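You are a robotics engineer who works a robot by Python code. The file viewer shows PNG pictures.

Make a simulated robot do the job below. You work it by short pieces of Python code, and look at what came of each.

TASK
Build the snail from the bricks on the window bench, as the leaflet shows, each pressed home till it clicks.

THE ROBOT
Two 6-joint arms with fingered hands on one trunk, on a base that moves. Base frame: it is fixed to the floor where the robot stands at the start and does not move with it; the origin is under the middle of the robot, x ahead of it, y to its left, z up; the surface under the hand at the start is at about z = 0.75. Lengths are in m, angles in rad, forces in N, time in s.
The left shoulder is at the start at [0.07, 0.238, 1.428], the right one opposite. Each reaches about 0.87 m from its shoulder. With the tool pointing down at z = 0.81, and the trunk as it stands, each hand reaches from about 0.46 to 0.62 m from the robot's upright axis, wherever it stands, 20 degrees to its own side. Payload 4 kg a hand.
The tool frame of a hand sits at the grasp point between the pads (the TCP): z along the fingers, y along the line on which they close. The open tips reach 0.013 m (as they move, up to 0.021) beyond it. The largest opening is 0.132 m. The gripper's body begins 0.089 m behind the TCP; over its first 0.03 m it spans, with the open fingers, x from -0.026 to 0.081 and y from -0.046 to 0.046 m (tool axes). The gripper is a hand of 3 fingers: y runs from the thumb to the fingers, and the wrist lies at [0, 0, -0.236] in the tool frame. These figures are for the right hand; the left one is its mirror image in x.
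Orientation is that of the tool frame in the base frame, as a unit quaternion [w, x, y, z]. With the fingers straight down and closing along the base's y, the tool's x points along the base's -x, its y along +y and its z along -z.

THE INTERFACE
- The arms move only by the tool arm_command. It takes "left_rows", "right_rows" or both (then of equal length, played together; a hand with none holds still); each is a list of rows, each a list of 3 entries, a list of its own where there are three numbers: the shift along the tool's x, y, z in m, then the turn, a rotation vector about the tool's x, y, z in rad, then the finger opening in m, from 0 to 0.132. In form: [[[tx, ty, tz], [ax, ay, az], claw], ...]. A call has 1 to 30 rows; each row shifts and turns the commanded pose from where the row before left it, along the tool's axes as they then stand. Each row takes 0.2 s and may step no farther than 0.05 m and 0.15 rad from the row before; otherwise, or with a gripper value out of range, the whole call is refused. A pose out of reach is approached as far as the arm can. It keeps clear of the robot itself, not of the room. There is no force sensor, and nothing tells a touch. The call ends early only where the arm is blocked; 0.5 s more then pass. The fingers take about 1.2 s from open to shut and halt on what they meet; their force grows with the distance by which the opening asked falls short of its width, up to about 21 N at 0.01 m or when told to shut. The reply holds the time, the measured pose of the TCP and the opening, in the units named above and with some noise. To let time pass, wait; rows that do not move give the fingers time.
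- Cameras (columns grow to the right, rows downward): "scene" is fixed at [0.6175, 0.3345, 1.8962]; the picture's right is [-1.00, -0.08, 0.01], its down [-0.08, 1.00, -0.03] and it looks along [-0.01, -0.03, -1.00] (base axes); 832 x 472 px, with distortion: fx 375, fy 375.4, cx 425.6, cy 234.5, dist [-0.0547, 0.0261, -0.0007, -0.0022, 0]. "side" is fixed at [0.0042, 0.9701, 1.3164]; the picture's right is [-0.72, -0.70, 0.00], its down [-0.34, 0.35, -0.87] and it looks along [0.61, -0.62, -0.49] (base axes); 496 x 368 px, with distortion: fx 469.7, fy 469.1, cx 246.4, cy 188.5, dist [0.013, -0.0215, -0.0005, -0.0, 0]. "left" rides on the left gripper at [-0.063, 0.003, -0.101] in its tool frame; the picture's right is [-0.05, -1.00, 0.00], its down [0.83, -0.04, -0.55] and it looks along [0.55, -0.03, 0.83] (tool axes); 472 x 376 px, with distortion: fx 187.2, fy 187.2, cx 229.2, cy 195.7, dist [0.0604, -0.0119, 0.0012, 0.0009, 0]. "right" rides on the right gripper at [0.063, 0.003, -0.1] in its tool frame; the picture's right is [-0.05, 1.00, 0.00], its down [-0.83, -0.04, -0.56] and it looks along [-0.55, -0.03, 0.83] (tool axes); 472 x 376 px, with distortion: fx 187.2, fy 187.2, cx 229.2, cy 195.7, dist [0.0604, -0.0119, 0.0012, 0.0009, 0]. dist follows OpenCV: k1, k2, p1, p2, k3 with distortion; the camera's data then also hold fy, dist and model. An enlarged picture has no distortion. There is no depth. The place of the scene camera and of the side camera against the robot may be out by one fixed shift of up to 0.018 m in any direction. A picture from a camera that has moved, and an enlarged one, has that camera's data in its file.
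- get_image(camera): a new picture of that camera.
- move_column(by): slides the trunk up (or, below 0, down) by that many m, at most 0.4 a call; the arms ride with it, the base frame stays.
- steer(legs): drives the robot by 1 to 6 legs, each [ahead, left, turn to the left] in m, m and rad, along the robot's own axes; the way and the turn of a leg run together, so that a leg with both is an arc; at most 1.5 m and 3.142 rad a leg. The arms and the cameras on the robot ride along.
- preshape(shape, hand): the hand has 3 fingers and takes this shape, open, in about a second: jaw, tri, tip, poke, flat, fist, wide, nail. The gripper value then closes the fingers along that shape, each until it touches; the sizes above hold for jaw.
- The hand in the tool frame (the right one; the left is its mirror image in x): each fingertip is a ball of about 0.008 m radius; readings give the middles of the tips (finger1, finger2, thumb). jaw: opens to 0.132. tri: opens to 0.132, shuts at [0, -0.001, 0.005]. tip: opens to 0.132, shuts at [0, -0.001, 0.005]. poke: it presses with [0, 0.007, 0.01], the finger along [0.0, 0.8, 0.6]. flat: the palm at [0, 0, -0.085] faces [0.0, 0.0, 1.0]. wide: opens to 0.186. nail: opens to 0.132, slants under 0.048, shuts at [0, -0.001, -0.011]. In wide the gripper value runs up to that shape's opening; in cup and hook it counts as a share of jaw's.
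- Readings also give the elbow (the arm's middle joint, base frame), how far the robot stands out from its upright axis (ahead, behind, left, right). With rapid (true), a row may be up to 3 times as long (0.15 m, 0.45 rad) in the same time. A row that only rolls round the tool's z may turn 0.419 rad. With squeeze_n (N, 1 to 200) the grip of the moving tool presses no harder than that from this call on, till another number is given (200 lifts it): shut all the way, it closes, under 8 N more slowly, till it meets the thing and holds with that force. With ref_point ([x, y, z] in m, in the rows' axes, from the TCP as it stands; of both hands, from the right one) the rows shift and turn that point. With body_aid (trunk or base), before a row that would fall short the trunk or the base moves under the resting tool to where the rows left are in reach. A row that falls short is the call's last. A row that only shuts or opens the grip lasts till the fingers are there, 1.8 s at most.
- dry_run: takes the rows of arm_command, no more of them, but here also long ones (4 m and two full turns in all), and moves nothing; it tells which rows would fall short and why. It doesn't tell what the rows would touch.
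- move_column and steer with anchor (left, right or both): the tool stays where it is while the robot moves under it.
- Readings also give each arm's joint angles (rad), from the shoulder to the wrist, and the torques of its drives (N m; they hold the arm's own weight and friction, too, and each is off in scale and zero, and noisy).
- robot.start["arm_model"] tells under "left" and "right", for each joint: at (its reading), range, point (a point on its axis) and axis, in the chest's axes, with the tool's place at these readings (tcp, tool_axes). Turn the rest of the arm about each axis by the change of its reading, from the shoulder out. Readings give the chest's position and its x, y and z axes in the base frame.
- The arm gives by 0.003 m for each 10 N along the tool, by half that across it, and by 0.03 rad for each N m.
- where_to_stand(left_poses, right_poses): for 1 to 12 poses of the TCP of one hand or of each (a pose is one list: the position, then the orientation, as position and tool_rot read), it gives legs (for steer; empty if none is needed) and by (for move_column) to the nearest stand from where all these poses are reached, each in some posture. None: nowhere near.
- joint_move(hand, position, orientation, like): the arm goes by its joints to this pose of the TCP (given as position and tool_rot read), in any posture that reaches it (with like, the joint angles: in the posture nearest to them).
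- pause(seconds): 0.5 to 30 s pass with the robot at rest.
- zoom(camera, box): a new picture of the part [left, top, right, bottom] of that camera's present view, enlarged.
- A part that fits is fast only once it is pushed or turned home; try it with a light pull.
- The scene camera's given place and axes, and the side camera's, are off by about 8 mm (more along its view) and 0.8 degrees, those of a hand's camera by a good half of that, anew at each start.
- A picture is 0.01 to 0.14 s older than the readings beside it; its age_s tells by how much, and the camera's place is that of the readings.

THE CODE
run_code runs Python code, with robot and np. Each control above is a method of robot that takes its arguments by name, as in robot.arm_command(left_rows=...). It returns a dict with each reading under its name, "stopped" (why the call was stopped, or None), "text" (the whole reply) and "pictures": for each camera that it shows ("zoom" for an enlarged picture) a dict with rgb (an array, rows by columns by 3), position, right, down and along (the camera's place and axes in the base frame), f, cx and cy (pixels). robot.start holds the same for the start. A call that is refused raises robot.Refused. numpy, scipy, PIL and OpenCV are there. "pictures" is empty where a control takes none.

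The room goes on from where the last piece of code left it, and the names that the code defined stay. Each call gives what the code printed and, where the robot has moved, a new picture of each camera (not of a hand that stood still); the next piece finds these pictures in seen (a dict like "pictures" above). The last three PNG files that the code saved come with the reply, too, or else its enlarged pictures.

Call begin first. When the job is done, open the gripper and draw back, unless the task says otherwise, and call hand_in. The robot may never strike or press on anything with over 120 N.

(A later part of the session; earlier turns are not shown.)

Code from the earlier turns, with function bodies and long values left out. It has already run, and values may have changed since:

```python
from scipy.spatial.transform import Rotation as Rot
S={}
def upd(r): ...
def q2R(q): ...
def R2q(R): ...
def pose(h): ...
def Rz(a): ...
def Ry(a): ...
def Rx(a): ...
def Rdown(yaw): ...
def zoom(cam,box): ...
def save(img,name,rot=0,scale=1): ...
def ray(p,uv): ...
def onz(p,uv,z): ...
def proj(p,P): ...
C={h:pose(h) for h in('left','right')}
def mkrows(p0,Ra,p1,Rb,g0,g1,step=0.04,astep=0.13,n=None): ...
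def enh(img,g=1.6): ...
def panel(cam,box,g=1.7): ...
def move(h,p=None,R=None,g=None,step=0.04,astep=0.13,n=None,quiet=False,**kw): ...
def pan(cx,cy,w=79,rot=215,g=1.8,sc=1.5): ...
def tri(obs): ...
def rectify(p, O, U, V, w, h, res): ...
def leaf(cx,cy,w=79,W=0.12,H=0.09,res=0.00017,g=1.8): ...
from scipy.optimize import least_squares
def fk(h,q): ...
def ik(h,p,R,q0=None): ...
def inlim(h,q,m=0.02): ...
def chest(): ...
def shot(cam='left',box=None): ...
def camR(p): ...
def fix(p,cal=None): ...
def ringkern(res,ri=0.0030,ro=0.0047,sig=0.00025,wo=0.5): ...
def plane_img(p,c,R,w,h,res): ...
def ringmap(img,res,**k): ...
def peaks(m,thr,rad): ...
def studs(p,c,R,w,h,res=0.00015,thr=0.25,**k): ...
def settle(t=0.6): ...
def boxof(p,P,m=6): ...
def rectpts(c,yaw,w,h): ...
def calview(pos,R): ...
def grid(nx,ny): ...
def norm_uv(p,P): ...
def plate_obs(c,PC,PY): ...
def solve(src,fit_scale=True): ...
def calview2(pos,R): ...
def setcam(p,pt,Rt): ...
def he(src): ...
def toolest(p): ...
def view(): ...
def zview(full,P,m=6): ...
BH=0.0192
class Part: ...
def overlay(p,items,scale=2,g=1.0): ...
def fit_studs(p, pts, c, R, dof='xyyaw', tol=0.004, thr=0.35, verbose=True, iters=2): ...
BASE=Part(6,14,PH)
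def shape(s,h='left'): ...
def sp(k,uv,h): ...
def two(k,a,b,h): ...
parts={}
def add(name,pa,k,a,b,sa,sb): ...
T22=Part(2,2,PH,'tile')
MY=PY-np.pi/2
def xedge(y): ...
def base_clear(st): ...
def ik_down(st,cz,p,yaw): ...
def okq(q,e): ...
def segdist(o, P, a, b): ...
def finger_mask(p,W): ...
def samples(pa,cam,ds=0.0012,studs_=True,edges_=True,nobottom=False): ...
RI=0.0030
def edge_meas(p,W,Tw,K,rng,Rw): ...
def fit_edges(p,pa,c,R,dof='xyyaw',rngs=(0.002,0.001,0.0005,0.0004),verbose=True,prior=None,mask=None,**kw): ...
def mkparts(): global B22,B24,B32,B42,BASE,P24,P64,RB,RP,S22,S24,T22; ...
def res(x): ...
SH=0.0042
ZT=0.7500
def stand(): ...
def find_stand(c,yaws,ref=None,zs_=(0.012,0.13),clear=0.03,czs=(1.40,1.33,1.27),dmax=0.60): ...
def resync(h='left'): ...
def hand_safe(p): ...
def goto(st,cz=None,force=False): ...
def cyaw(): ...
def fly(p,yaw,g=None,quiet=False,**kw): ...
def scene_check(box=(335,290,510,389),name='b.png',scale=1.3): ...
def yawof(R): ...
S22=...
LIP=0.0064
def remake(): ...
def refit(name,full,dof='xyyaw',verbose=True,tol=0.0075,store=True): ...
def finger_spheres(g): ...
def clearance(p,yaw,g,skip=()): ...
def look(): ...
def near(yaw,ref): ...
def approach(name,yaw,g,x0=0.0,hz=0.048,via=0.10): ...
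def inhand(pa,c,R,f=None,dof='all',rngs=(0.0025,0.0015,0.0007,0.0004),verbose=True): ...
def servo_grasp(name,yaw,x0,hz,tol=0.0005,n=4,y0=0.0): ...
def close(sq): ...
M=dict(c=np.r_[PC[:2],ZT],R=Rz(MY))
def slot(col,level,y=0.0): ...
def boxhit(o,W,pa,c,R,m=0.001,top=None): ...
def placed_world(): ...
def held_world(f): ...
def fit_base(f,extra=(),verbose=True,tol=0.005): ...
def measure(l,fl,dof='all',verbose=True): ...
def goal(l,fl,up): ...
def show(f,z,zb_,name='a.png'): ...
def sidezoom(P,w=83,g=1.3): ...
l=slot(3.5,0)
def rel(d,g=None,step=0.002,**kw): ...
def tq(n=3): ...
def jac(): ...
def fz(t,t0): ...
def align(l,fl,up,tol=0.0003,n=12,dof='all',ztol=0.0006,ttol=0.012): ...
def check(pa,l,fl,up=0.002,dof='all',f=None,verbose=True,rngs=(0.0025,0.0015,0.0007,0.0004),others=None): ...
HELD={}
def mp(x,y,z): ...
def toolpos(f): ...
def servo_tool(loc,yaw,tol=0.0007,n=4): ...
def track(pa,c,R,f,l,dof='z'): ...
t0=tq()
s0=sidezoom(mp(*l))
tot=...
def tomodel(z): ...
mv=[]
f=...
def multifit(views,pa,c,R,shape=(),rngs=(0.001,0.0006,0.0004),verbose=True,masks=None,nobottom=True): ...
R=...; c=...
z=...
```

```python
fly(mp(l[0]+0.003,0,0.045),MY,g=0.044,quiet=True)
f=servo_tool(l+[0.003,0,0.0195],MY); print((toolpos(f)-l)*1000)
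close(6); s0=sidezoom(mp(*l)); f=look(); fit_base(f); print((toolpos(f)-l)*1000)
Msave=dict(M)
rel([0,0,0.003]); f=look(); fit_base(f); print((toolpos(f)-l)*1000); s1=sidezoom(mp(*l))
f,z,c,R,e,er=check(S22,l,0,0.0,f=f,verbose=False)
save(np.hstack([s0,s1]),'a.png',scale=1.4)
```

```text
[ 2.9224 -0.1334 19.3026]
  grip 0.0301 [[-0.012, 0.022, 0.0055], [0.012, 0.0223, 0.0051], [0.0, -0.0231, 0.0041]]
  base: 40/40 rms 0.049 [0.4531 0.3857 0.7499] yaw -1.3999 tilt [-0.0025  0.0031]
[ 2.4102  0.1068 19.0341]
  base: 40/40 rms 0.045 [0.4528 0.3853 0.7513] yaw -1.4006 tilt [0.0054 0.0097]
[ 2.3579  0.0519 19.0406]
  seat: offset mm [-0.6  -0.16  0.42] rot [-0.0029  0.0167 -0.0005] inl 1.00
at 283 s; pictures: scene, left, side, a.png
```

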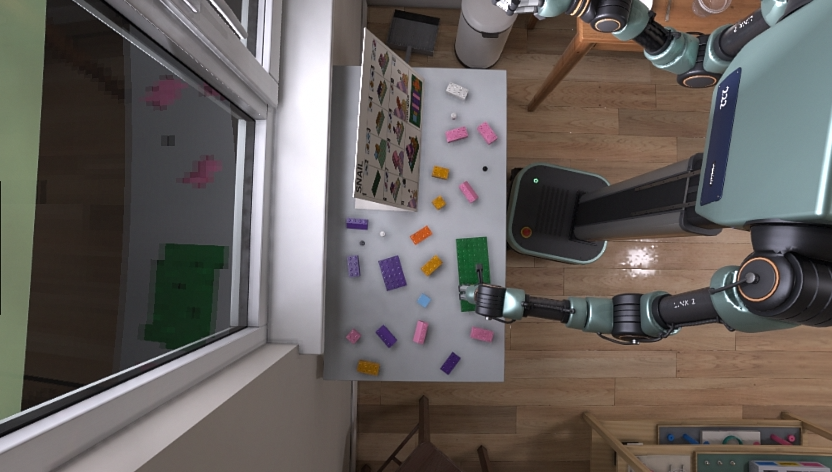

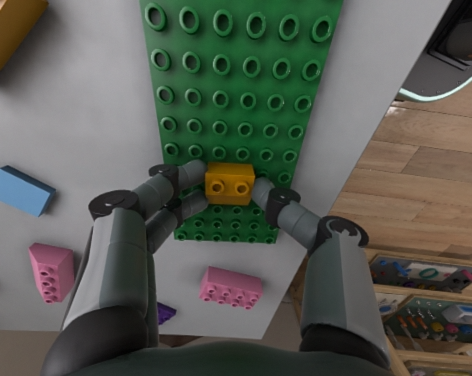

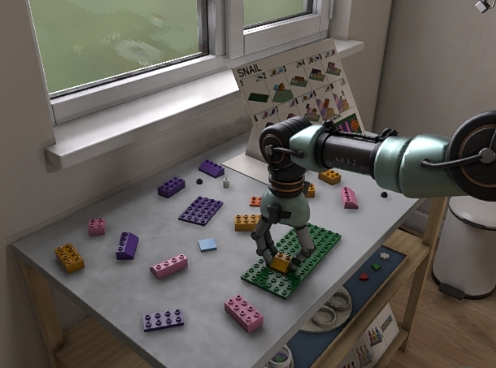

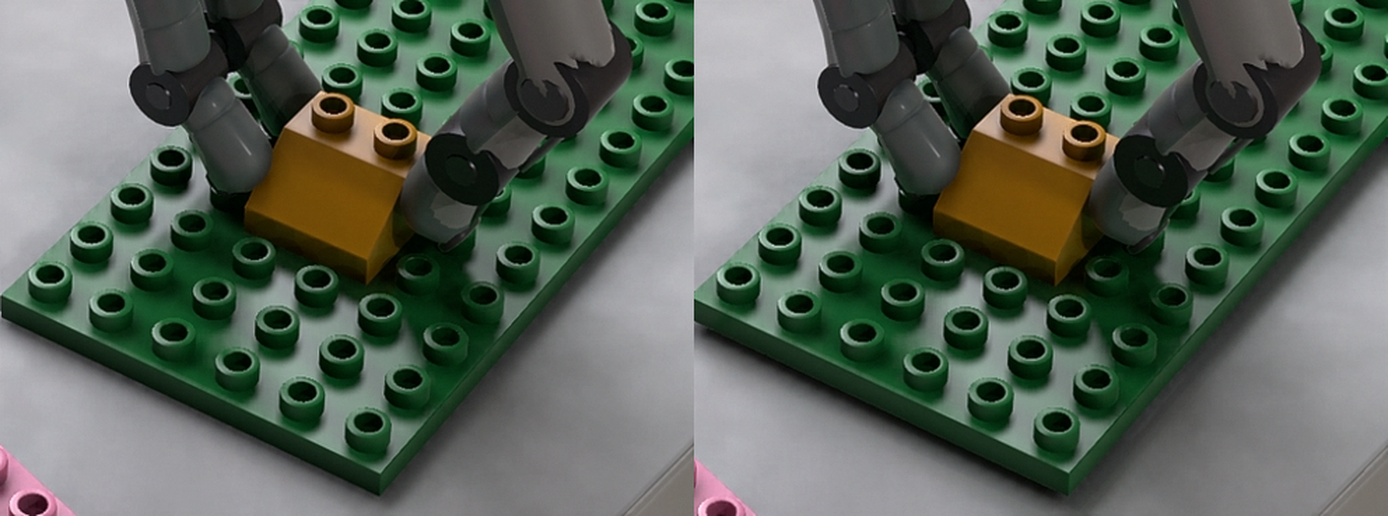

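```python
rel([0,0,-0.003]); move('left',g=0.044,quiet=True); rel([0,0,0.04],step=0.012)
f=look(); fit_base(f); parts.pop('yslope')
LIP=0.0072; remake(); placed=[('yslope',S22,l,0)]
def clearance(p,yaw,g,skip=()):
    sp_=finger_spheres(g); W=sp_[:,:3]@Rdown(yaw).T+p; out=[]
    items=[(n,v['pa'],v['c'],v['yaw']) for n,v in parts.items() if n not in skip]+[('base',BASE,M['c'],MY)]
    for n,pa,c,y in items:
        L=(W-c)@Rz(y); top=pa.h+SH
        d=np.c_[np.maximum(abs(L[:,0])-pa.a,0),np.maximum(abs(L[:,1])-pa.b,0),np.maximum(L[:,2]-top,0)]
        out.append((round(float((np.linalg.norm(d,axis=1)-sp_[:,3]).min()*1000),1),n))
    return sorted(out)[:2]
def hand_safe(p): return p[2]>0.88 and (p[0]<0.63 or (p[1]>0.36 and p[0]<0.765))
def carry():
    x,y,h=stand(); p=C['left'][0]
    if p[2]<0.885: fly([p[0],p[1],0.89],cyaw(),quiet=True)
    q=Rz(h)@[0.44,0.34,0]+[x,y,0.90]
    fly(q,h-1.35,quiet=True)
def drive(st,cz):
    if np.abs(np.array(stand())-st).max()<0.015 and abs(cz-S['chest position'][2])<0.012: return
    carry(); goto(st,cz)
v=parts['tile']
for k in range(-4,0):
    yw=v['yaw']+k*np.pi/2; print(round(yw,3),clearance(v['c']+[0,0,0.013],yw,0.046,('tile',)),find_stand(v['c'],[yw],zs_=(0.012,0.14)))
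```

```text
base: 45/45 rms 0.050 [0.4524 0.3858 0.7497] yaw -1.4006 tilt [-0.0029 -0.0007]
-3.679 [(16.7, 'kslope_a'), (21.9, 'y24')] (array([ 0.06,  0.12, -0.1 ]), 1.33, np.float64(-3.6789180769021077), array([ 0.3286,  0.3636,  0.    ,  1.1126,  0.3462, -1.4718, -2.1671]))
-2.108 [(20.6, 'p46'), (37.6, 'kslope_a')] (array([ 0.06,  0.12, -0.1 ]), 1.33, np.float64(-2.108121750107211), array([ 0.3286,  0.3636,  0.    ,  1.1126,  0.3462, -1.4718, -0.5963]))
-0.537 [(9.1, 'kslope_a'), (30.8, 'y24')] (array([ 0.06,  0.12, -0.1 ]), 1.33, np.float64(-0.5373254233123146), array([ 0.3286,  0.3636,  0.    ,  1.1126,  0.3462, -1.4718,  0.9745]))
1.033 [(20.7, 'p46'), (26.1, 'kslope_a')] (array([ 0.06,  0.12, -0.1 ]), 1.33, np.float64(1.033470903482582), array([ 0.3286,  0.3636,  0.    ,  1.1126,  0.3462, -1.4718,  2.5453]))
at 287 s; pictures: scene, left, side, 667_zoom.png
```

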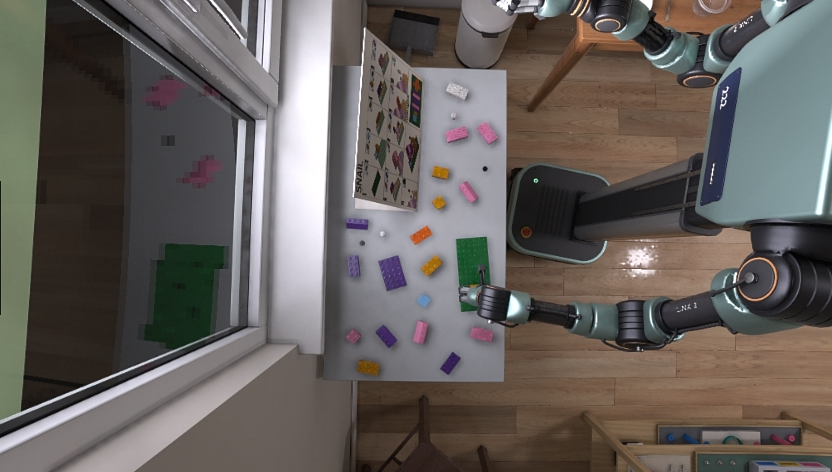

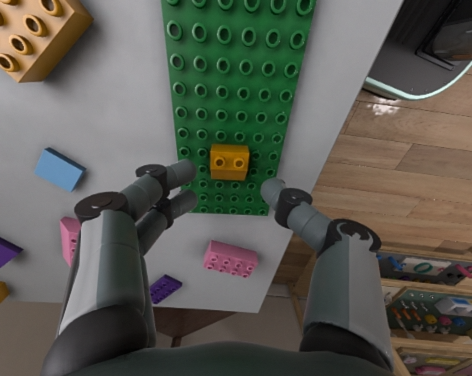

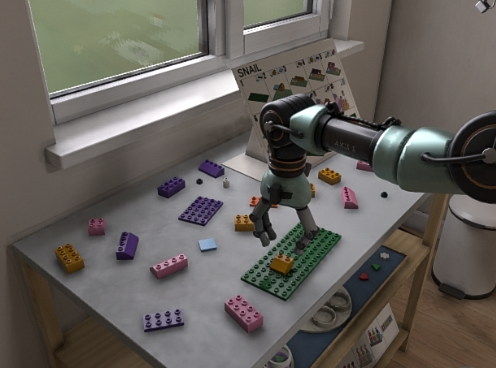

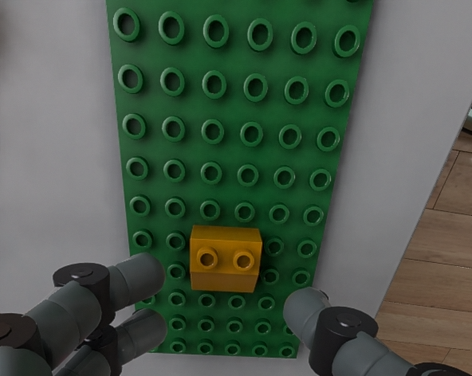

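```python
MID=(0.06,0.13,-0.15)
drive(MID,1.33)
def servo_grasp(name,yaw,x0,hz,tol=0.0007,n=5,y0=0.0,ztol=0.0005):
    v=parts[name]
    for i in range(n):
        f=look(); z,c,R,inl=refit(name,f,'xyzyaw' if v['pa'].kind!='round' else 'xyz',verbose=False,store=False)
        assert inl>0.5
        zraw=c[2]
        if abs(c[2]-ZT)>0.001: z,c,R,inl=refit(name,f,verbose=False,store=False)
        if v['pa'].kind!='round': yaw=yawof(R)+np.pi*np.round((yaw-yawof(R))/np.pi)
        gp=c+(R if v['pa'].kind!='round' else Rz(yaw))@[x0,y0,hz]; e=gp-f['pt']; print('  grasp err',np.round(Rz(yaw).T@e*1000,2),'dyaw %.3f'%(yaw-cyaw()),'inl %.2f z %.4f'%(inl,zraw))
        v.update(c=np.r_[c[:2],ZT],yaw=yawof(R))
        if (np.abs(e[:2]).max()<tol and abs(e[2])<ztol and abs(yaw-cyaw())<0.012) or i==n-1: break
        fly(gp,yaw,quiet=True,step=0.01)
    return yaw,c,R
def pick(name,yaw,g,x0,hz,sq,lift=0.03):
    global HELD
    v=parts[name]; pa=v['pa']
    yaw=approach(name,yaw,g,x0=x0)
    gp=v['c']+Rz(v['yaw'])@[x0,0,hz]; cl=clearance(gp,yaw,g,(name,)); print('  clearance',cl); assert cl[0][0]>1.5
    fly(gp+[0,0,0.003],yaw,step=0.012,quiet=True)
    yaw,c,R=servo_grasp(name,yaw,x0,hz)
    close(sq)
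    f,z,c,R,ct,Rt,inl=inhand(pa,c,R)
    rel([0,0,lift],step=0.008)
    f=look(); f,z,c,R,ct,Rt,inl=inhand(pa,f['pt']+f['Rt']@ct,f['Rt']@Rt,f)
    save(overlay(z,[(pa,c,R)],scale=1.3,g=1.2),'a.png'); print('  grip',S['left_grip_width'])
    HELD=dict(name=name,pa=pa,ct=ct,Rt=Rt)
    return inl
parts['tile']['yaw']=-2.108
pick('tile',-2.108,0.046,0.0,0.0133,6)
save(sidezoom(C['left'][0]),'b.png',scale=1.5)
```

```text
stand (0.0571, 0.1282, -0.146) chest z 1.3325 hand [0.5462 0.4015 0.9002] clear 0.05
  tile inl 0.87 [0.5977 0.4807 0.75  ] yaw -2.0758 shift mm [-0.5  2.4 -0.2] dyaw 0.032
  tile inl 0.77 [0.5978 0.4808 0.75  ] yaw -2.0749 shift mm [0.1 0.  0. ] dyaw 0.001
  clearance [(21.4, 'p46'), (37.1, 'kslope_a')]
  grasp err [-1.14  0.48 -3.69] dyaw -0.001 inl 0.96 z 0.7502
  grasp err [ 0.56 -0.57 -1.85] dyaw 0.000 inl 0.95 z 0.7495
  grasp err [ 0.59 -0.34 -1.51] dyaw 0.000 inl 0.98 z 0.7500
  grasp err [ 0.54 -0.41 -1.55] dyaw 0.001 inl 0.98 z 0.7491
  grasp err [ 0.54 -0.41 -1.4 ] dyaw -0.000 inl 0.98 z 0.7499
  grip 0.0244 [[-0.012, 0.0226, 0.006], [0.0119, 0.0234, 0.0059], [0.0008, -0.0217, 0.0054]]
  in hand: inl 0.93 c(tool mm) [-0.29  0.19 15.13] tilt(world) [ 0.0004 -0.0124] yaw-hand -0.0399 z 0.7497
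  in hand: inl 0.47 c(tool mm) [ 8.58 -0.28 27.94] tilt(world) [0.3102 0.0171] yaw-hand -0.0090 z 0.7599
  grip 0.0
at 305 s; pictures: scene, right, left, side, a.png, b.png
```

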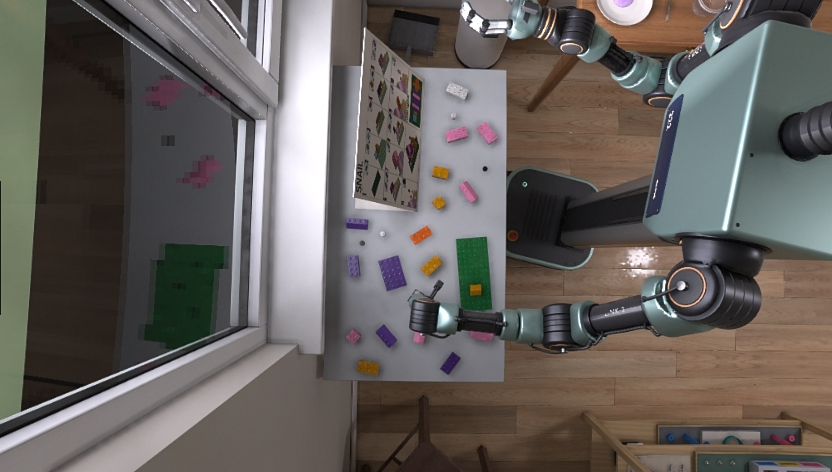

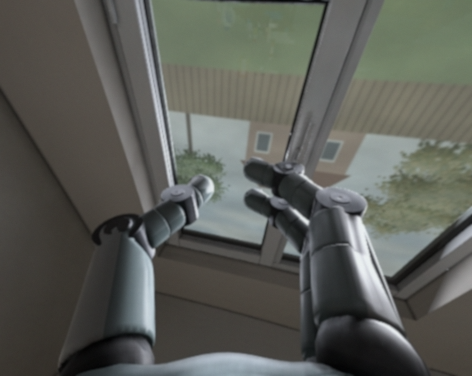

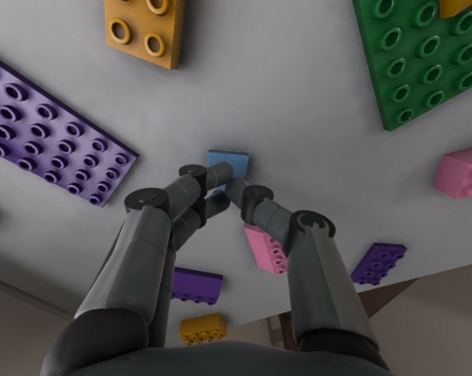

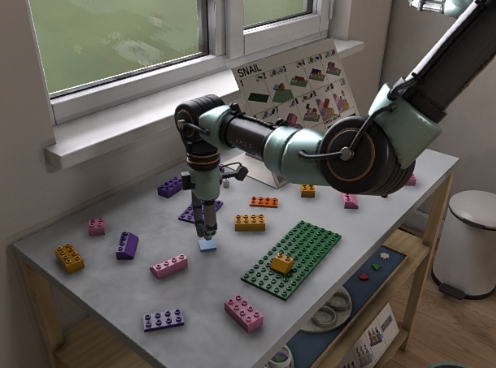

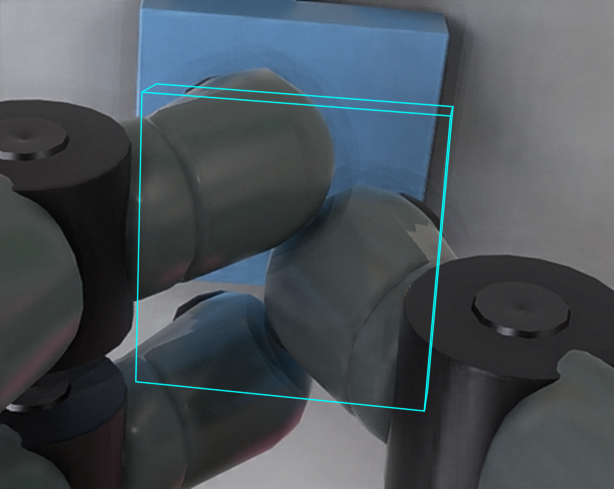

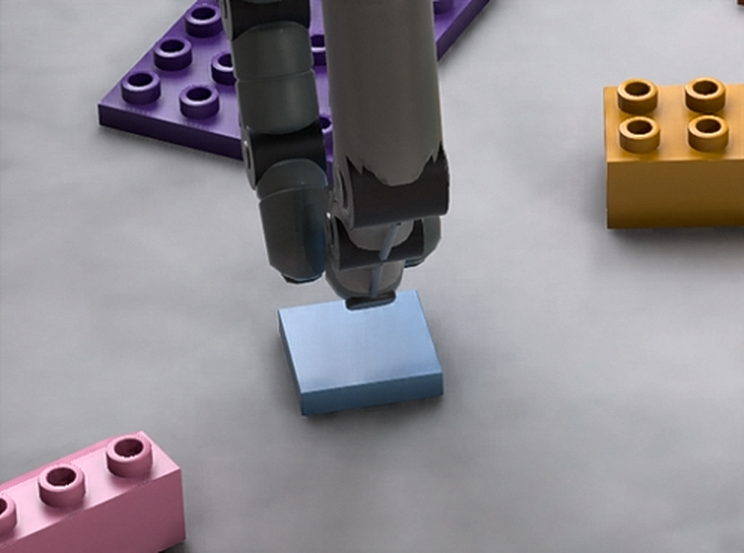

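```python
HELD={}
rel([0,0,0.02],step=0.01); shape('nail'); move('left',g=0.043,quiet=True,squeeze_n=200); settle(1.0); print(S['left_fingertips'])
f=look(); z,c,R,inl=refit('tile',f); v=parts['tile']; yaw=v['yaw']
fly(v['c']+[0,0,0.02],yaw,quiet=True,step=0.012)
yaw,c,R=servo_grasp('tile',yaw,0,0.005)
t0=tq(2)
for i in range(3):
    rel([0,0,-0.002]); f=look(); z,c,R,inl=refit('tile',f,'xyzyaw',verbose=False,store=False); print(np.round(Rz(yaw).T@(f['pt']-c)*1000,2),S['left_fingertips'],'F~%.1f'%fz(tq(2),t0))
save(zview(f,T22.hull()@R.T+c,m=40)['rgb'],'a.png',scale=1.6); save(sidezoom(c),'b.png',scale=1.6)
```

```text
[[-0.0118, 0.0288, -0.0114], [0.0118, 0.0296, -0.0109], [-0.0002, -0.0304, -0.0119]]
  tile inl 0.86 [0.5971 0.48   0.75  ] yaw -2.1161 shift mm [-1.1 -0.7  0. ] dyaw -0.039
  grasp err [ -0.18   0.02 -14.31] dyaw -0.007 inl 0.67 z 0.7487
  grasp err [-0.68  0.11 -1.46] dyaw 0.002 inl 0.96 z 0.7498
  grasp err [0.24 0.01 0.42] dyaw 0.002 inl 0.96 z 0.7496
[-0.27  0.64  2.81] [[-0.0118, 0.0288, -0.0114], [0.0118, 0.0296, -0.0109], [-0.0002, -0.0304, -0.0119]] F~-0.2
[-0.54  0.32  1.63] [[-0.0118, 0.0288, -0.0114], [0.0118, 0.0296, -0.0109], [-0.0002, -0.0304, -0.0119]] F~-0.2
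[-0.6   0.18 -0.54] [[-0.0118, 0.0288, -0.0114], [0.0118, 0.0296, -0.0109], [-0.0002, -0.0304, -0.0119]] F~-0.1
at 322 s; pictures: scene, left, side, a.png, b.png
```

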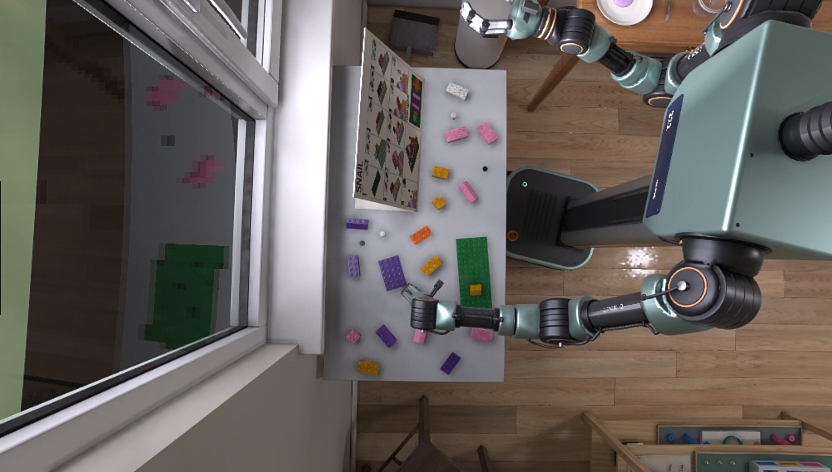

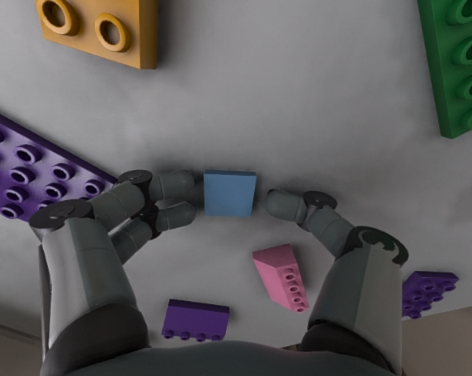

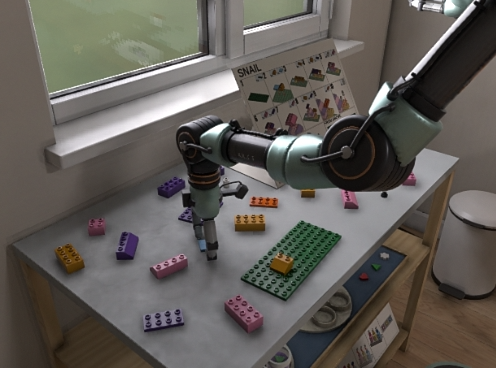

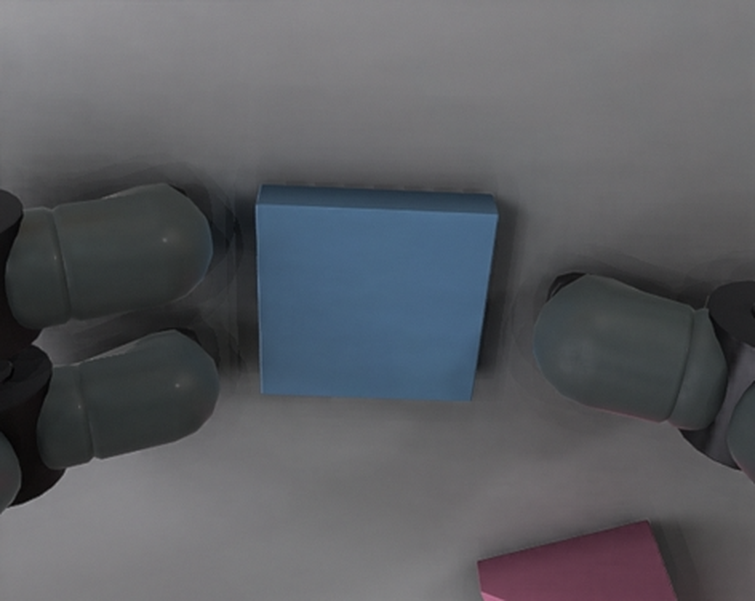

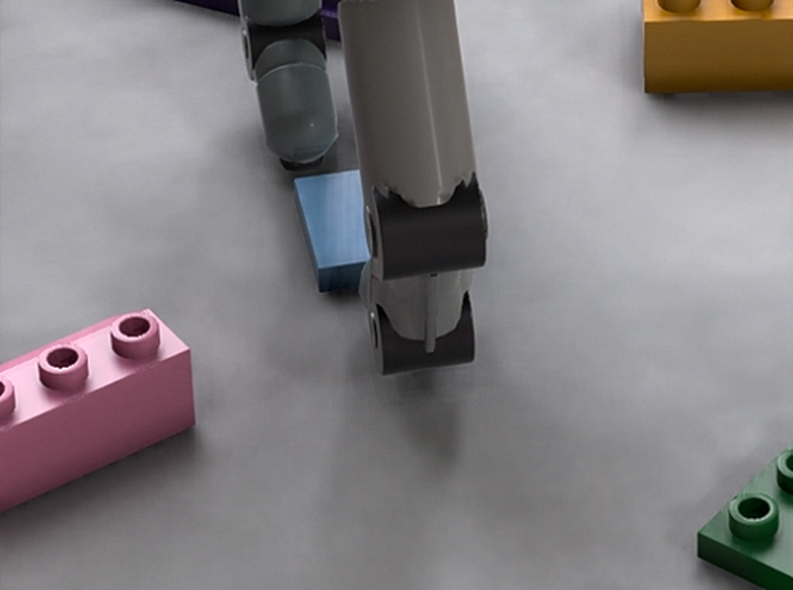

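```python
rel([0,0,-0.002]); f=look(); z,c,R,inl=refit('tile',f,'xyzyaw',verbose=False,store=False); print(np.round(Rz(yaw).T@(f['pt']-c)*1000,2),S['left_fingertips'],'F~%.1f'%fz(tq(2),t0))
close(5)
f,z,c,R,ct,Rt,inl=inhand(T22,c,R); i1=overlay(z,[(T22,c,R)],scale=1.4)
rel([0,0,0.016],step=0.008)
f=look(); f,z,c,R,ct,Rt,inl=inhand(T22,f['pt']+f['Rt']@ct,f['Rt']@Rt,f); print(S['left_grip_width'],S['left_fingertips'])
save(np.hstack([i1,overlay(z,[(T22,c,R)],scale=1.4)]),'a.png'); save(sidezoom(c),'b.png',scale=1.6)
```

```text
[-0.25  0.14 -2.  ] [[-0.0118, 0.0288, -0.0114], [0.0118, 0.0296, -0.0109], [-0.0002, -0.0304, -0.0119]] F~1.1
  grip 0.0267 [[-0.0119, 0.0205, -0.0116], [0.0114, 0.0206, -0.0114], [0.0003, -0.0231, -0.0118]]
  in hand: inl 0.94 c(tool mm) [-0.52 -1.64 -1.51] tilt(world) [-0.0031 -0.0099] yaw-hand 0.0022 z 0.7494
  in hand: inl 1.00 c(tool mm) [-0.12 -1.73  1.19] tilt(world) [0.0213 0.0201] yaw-hand 0.0061 z 0.7622
0.0257 [[-0.0119, 0.0205, -0.0116], [0.0114, 0.0206, -0.0114], [0.0003, -0.0231, -0.0118]]
at 328 s; pictures: scene, left, side, a.png, b.png
```

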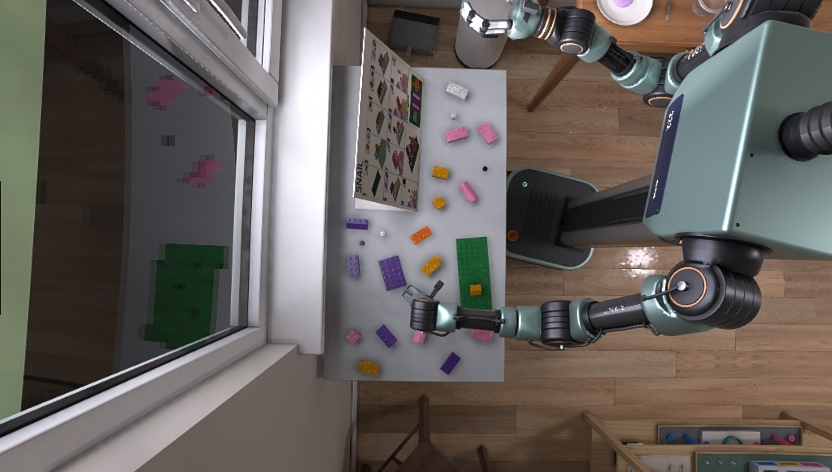

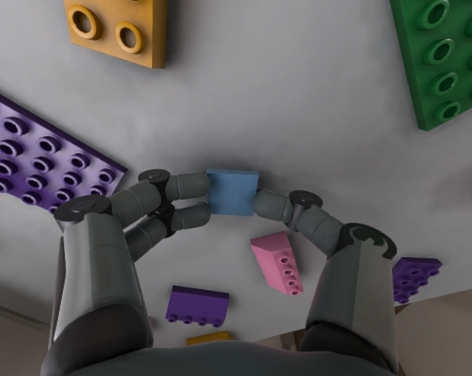

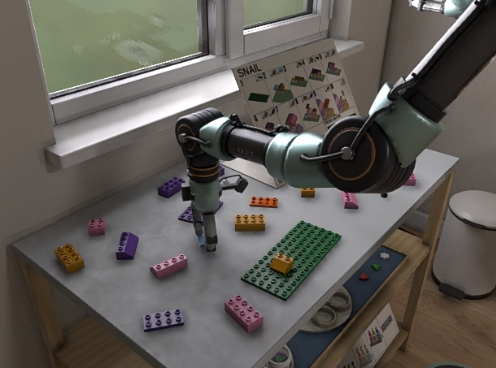

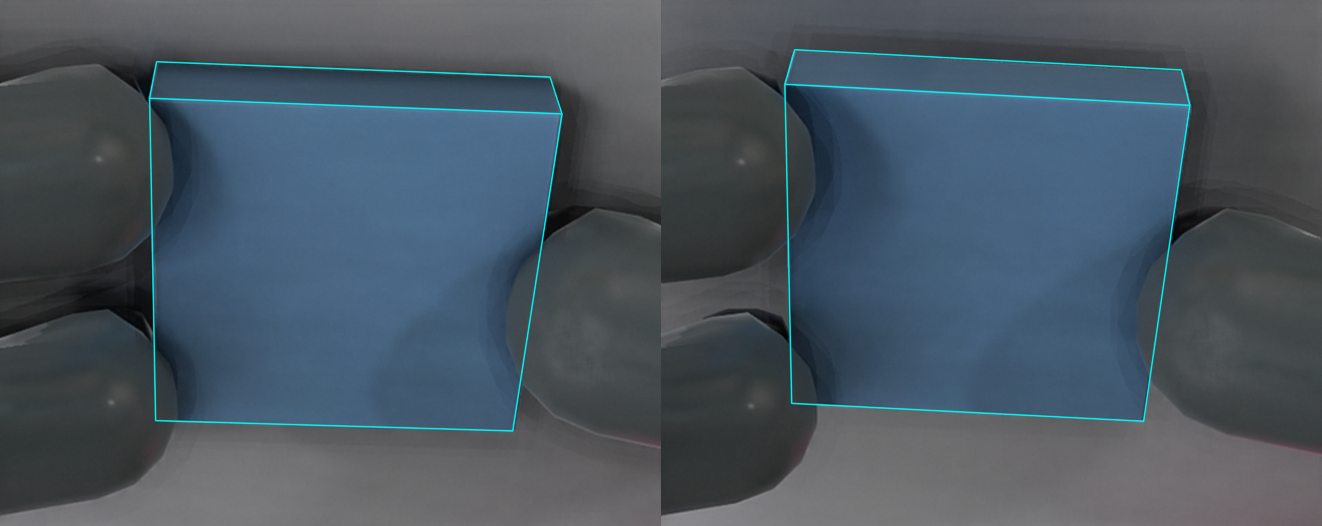

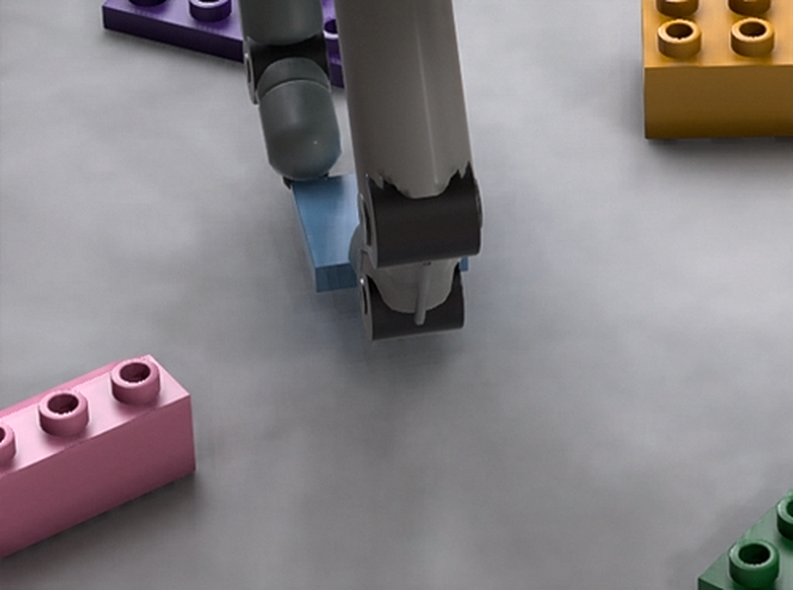

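```python
HELD=dict(name='tile',pa=T22,ct=ct,Rt=Rt)
l=slot(1.5,0)
rel([0,0,0.03],step=0.008)
p,R=goal(l,0,0.04); fly(p,MY,step=0.02,astep=0.08,quiet=True)
p,R=goal(l,0,0.016); move('left',p,R,step=0.008)
f,z,zb_,e,er=measure(l,0); print(S['left_grip_width'])
show(f,z,zb_); save(sidezoom(mp(*l)),'b.png',scale=1.6)
```

```text
left at [0.4386 0.4652 0.7702] err mm [-1.9  0.1 -2.9] rot err [-0.007 -0.002  0.002] grip 0.0258 t 332.1
  base: 23/29 rms 0.049 [0.4521 0.3858 0.7497] yaw -1.4013 tilt [-0.0004 -0.001 ]
  part vs slot mm [-0.76  0.29 13.58] rot [ 0.0229 -0.0097 -0.0133] inl 0.96 in tool [-0.03 -1.59  1.37]
0.0258
at 333 s; pictures: scene, left, side, a.png, b.png
```

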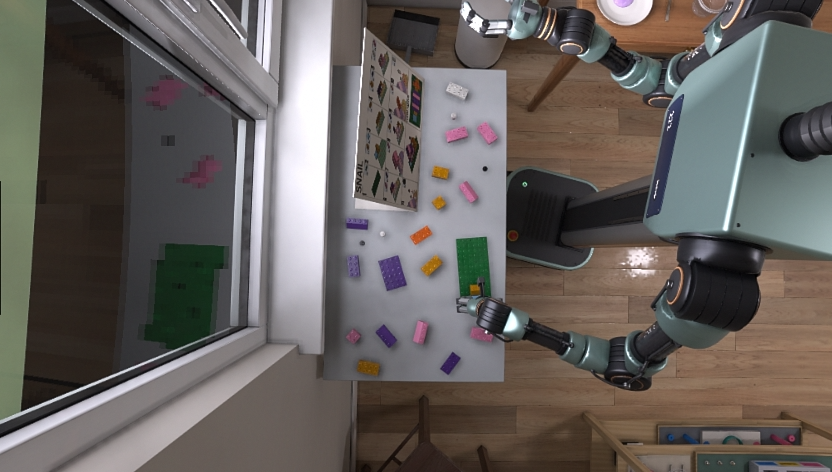

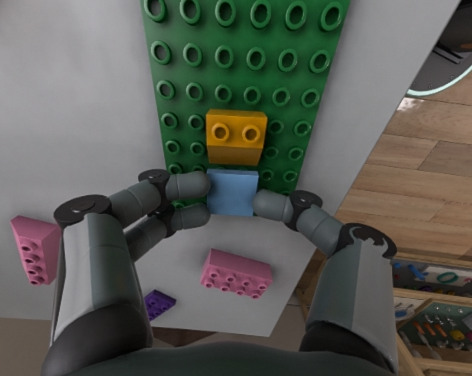

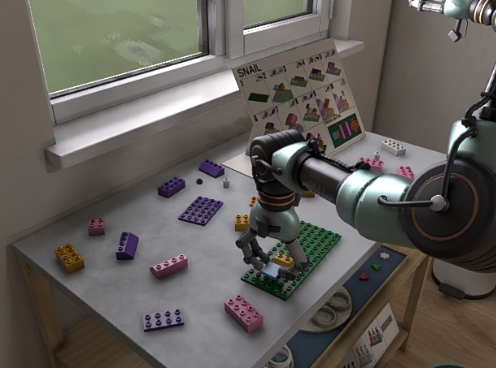

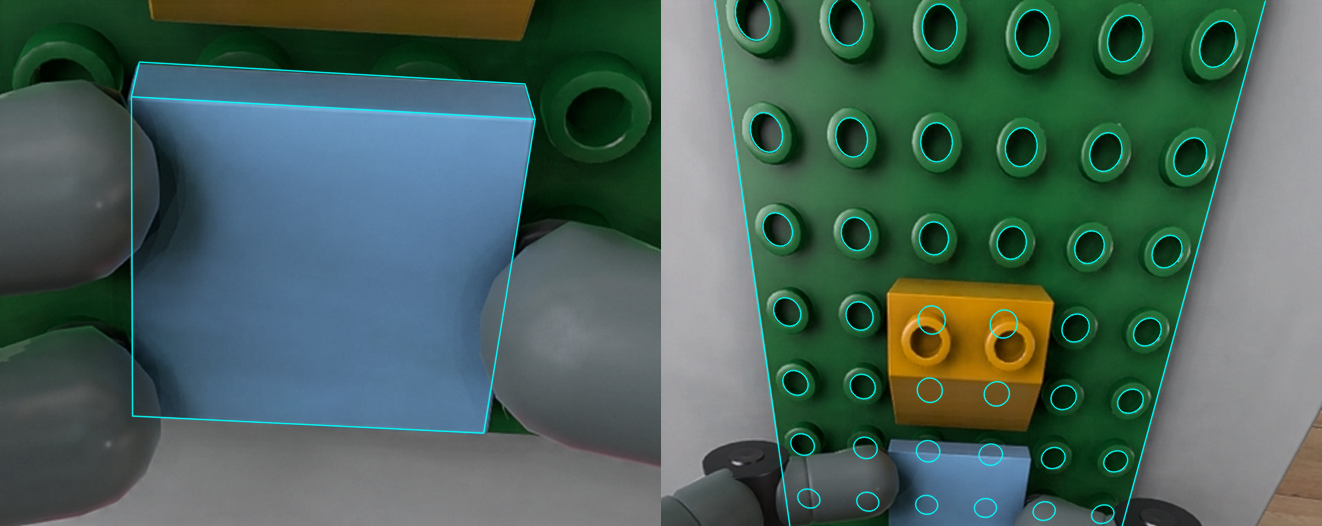

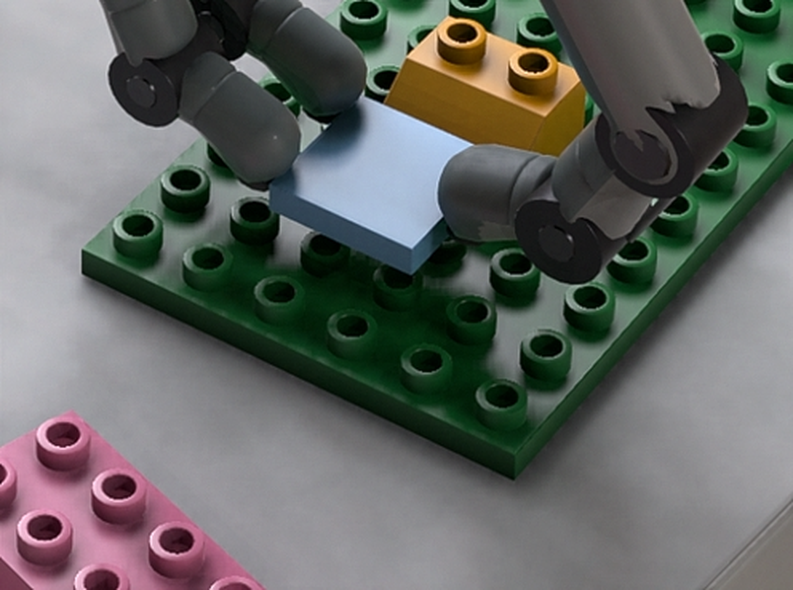

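```python
def col(d):
    r=upd(robot.move_column(by=float(d))); p,R=C['left']; C['left']=(p+[0,0,d],R)
    if r['stopped']: print('COLUMN',r['stopped'])
    return r
p,R=goal(l,0,0.014); move('left',p,R,step=0.008,quiet=True); measure(l,0,verbose=False)
for d in(-0.002,-0.001,0.003,-0.003,0.0005,-0.0005):
    col(d); print(d,end=''); measure(l,0,verbose=False)
save(np.zeros((8,8,3),np.uint8),'a.png')
```

```text
part vs slot mm [-0.08 -0.05 14.75] rot [ 0.0039  0.001  -0.0035] inl 0.97 in tool [-0.06 -1.59  1.34]
-0.002  part vs slot mm [-0.12 -0.22 12.91] rot [-0.0044  0.0003  0.0011] inl 0.98 in tool [-0.19 -1.63  1.07]
-0.001  part vs slot mm [-0.1  -0.29 13.01] rot [-0.0029  0.0026  0.0005] inl 0.96 in tool [-0.16 -1.61  1.09]
0.003  part vs slot mm [-0.16 -0.29 15.28] rot [ 0.0048  0.0018 -0.0034] inl 0.96 in tool [-0.07 -1.58  1.31]
-0.003  part vs slot mm [ 0.18 -0.45 12.4 ] rot [-0.0069 -0.0003  0.0027] inl 1.00 in tool [-0.2  -1.65  1.06]
0.0005  part vs slot mm [ 0.11 -0.45 12.58] rot [-0.0075  0.0018  0.0029] inl 0.99 in tool [-0.21 -1.65  1.04]
-0.0005  part vs slot mm [-0.28 -1.08 11.52] rot [-0.0145  0.0216  0.0054] inl 0.91 in tool [ 0.17 -2.28  2.  ]
at 341 s; pictures: scene, side, a.png
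```

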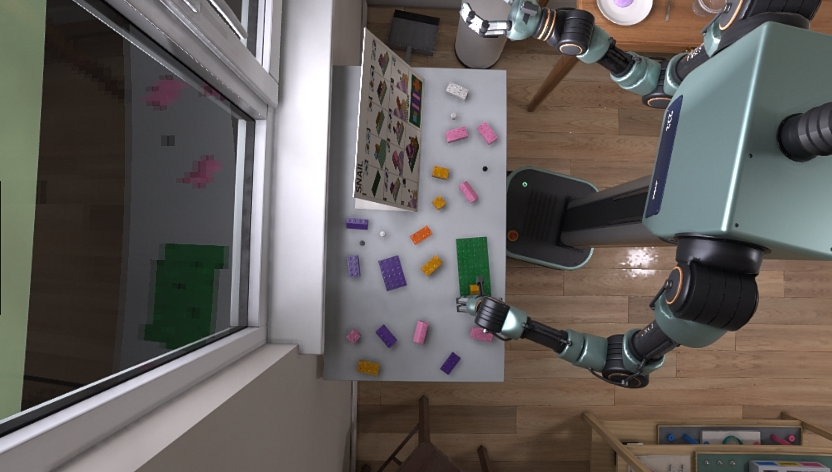

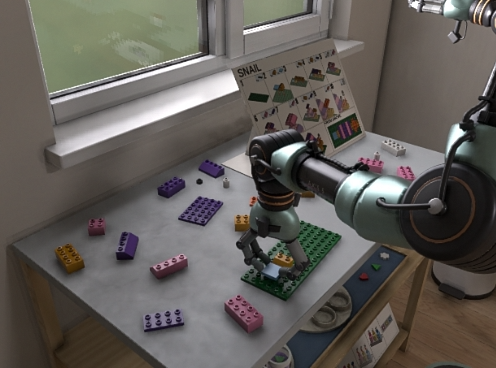

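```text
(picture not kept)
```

```python
f,z,zb_,e,er=align(l,0,0.0082,tol=0.00025,ztol=0.001,ttol=0.015)
print(S['left_grip_width']); t0=tq(2)
if np.abs(e[:2]).max()<0.00035:
    col(-(e[2]-0.0025)); f,z,zb_,e,er=measure(l,0); print('F~%.1f'%fz(tq(2),t0))
show(f,z,zb_); save(sidezoom(mp(*l)),'b.png',scale=1.6)
```

```text
base: 23/27 rms 0.059 [0.4527 0.3856 0.75  ] yaw -1.4011 tilt [ 0.0004 -0.0007]
  part vs slot mm [-0.32 -1.07 11.46] rot [-0.0139  0.022   0.0053] inl 0.91 in tool [ 0.18 -2.29  2.04]
  part vs slot mm [-0.01  0.78  8.46] rot [0.0016 0.0037 0.0051] inl 0.92 in tool [ 0.16 -2.29  1.99]
  part vs slot mm [0.75 0.6  7.25] rot [0.0007 0.0077 0.005 ] inl 0.92 in tool [ 0.29 -2.33  2.17]
  part vs slot mm [ 0.27 -0.44  8.58] rot [0.0051 0.0023 0.0061] inl 0.91 in tool [ 0.11 -2.34  1.98]
  part vs slot mm [-0.11 -0.79  7.83] rot [ 0.0581 -0.0215 -0.0041] inl 0.92 in tool [ 0.05 -2.62  2.56]
  part vs slot mm [-0.61  0.34  8.08] rot [-0.0324  0.001  -0.0035] inl 0.92 in tool [ 0.16 -2.32  2.21]
  part vs slot mm [ 0.22 -0.02  9.28] rot [-0.0053 -0.002   0.0017] inl 0.92 in tool [ 0.09 -2.28  2.09]
  part vs slot mm [0.06 0.01 8.1 ] rot [-0.0059 -0.0032  0.0021] inl 0.92 in tool [ 0.12 -2.3   2.13]
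0.0239
  base: 21/22 rms 0.049 [0.4531 0.3852 0.7498] yaw -1.4002 tilt [0.0017 0.0002]
  part vs slot mm [-2.5  -0.83  0.33] rot [-0.0094  0.0532 -0.0069] inl 0.85 in tool [ 1.9  -2.5   4.55]
F~1.5
at 352 s; pictures: scene, right, left, side, a.png, b.png
```

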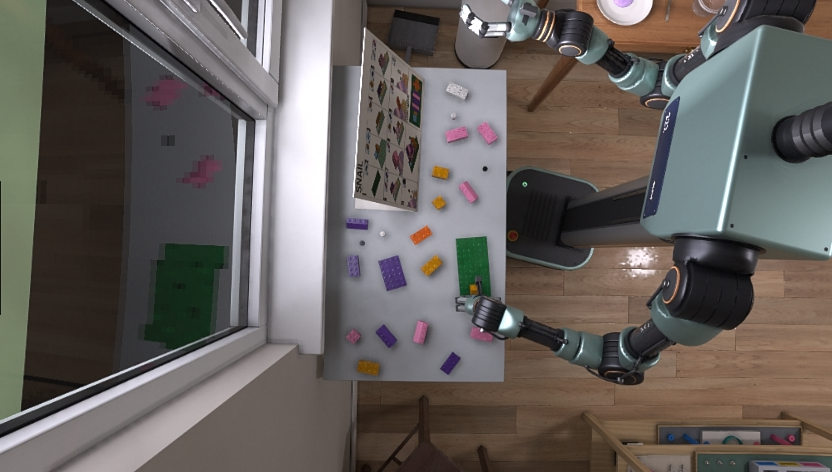

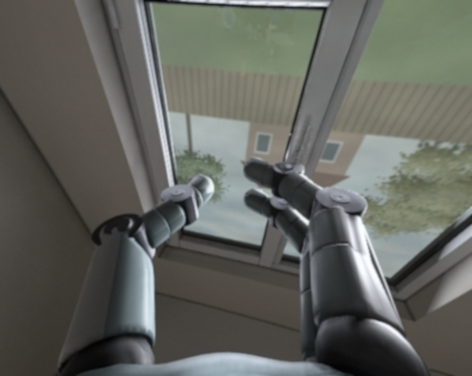

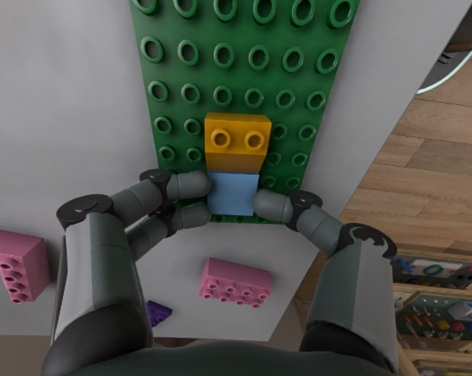

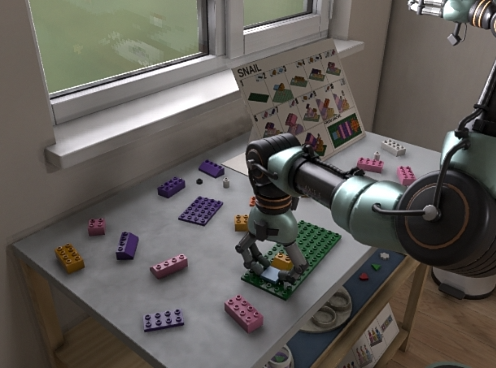

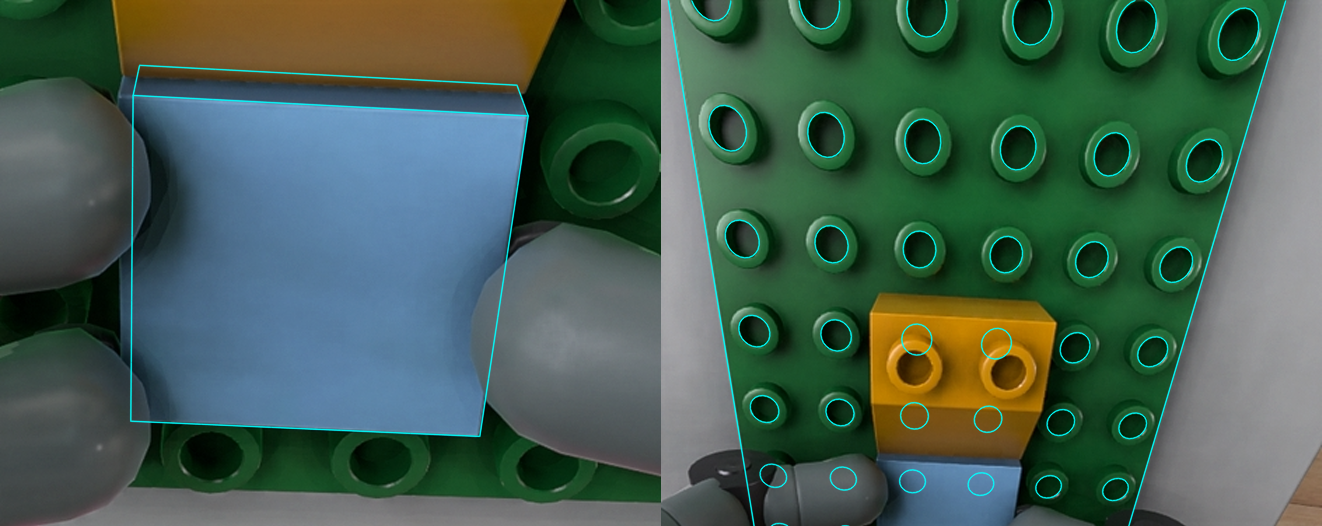

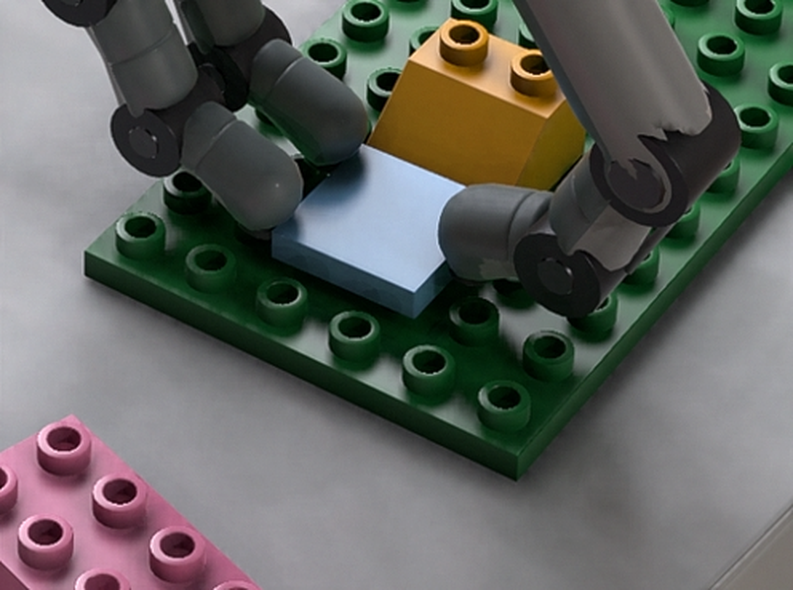

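```python
move('left',g=0.040,quiet=True); HELD={}
f,z,c,R,e,er=check(T22,l,0,0.003); i1=overlay(z,[(T22,c,R)],scale=1.4)
col(0.015); rel([0,0,0.015],step=0.01)
f,z,c,R,e,er=check(T22,l,0,0.003)
save(np.hstack([i1,overlay(z,[(T22,c,R)],scale=1.4)]),'a.png'); save(sidezoom(mp(*l)),'b.png',scale=2)
```

```text
base: 21/21 rms 0.048 [0.4532 0.3851 0.7499] yaw -1.4000 tilt [ 0.0005 -0.0008]
  seat: offset mm [-0.1  -0.14  3.7 ] rot [-0.0277  0.0064  0.0029] inl 1.00
  base: 32/37 rms 0.060 [0.4528 0.3852 0.7501] yaw -1.4010 tilt [-0.0002  0.0014]
  seat: offset mm [ 0.11 -0.28  4.17] rot [-0.0246  0.0071  0.0022] inl 1.00
at 356 s; pictures: scene, right, left, side, a.png, b.png
```

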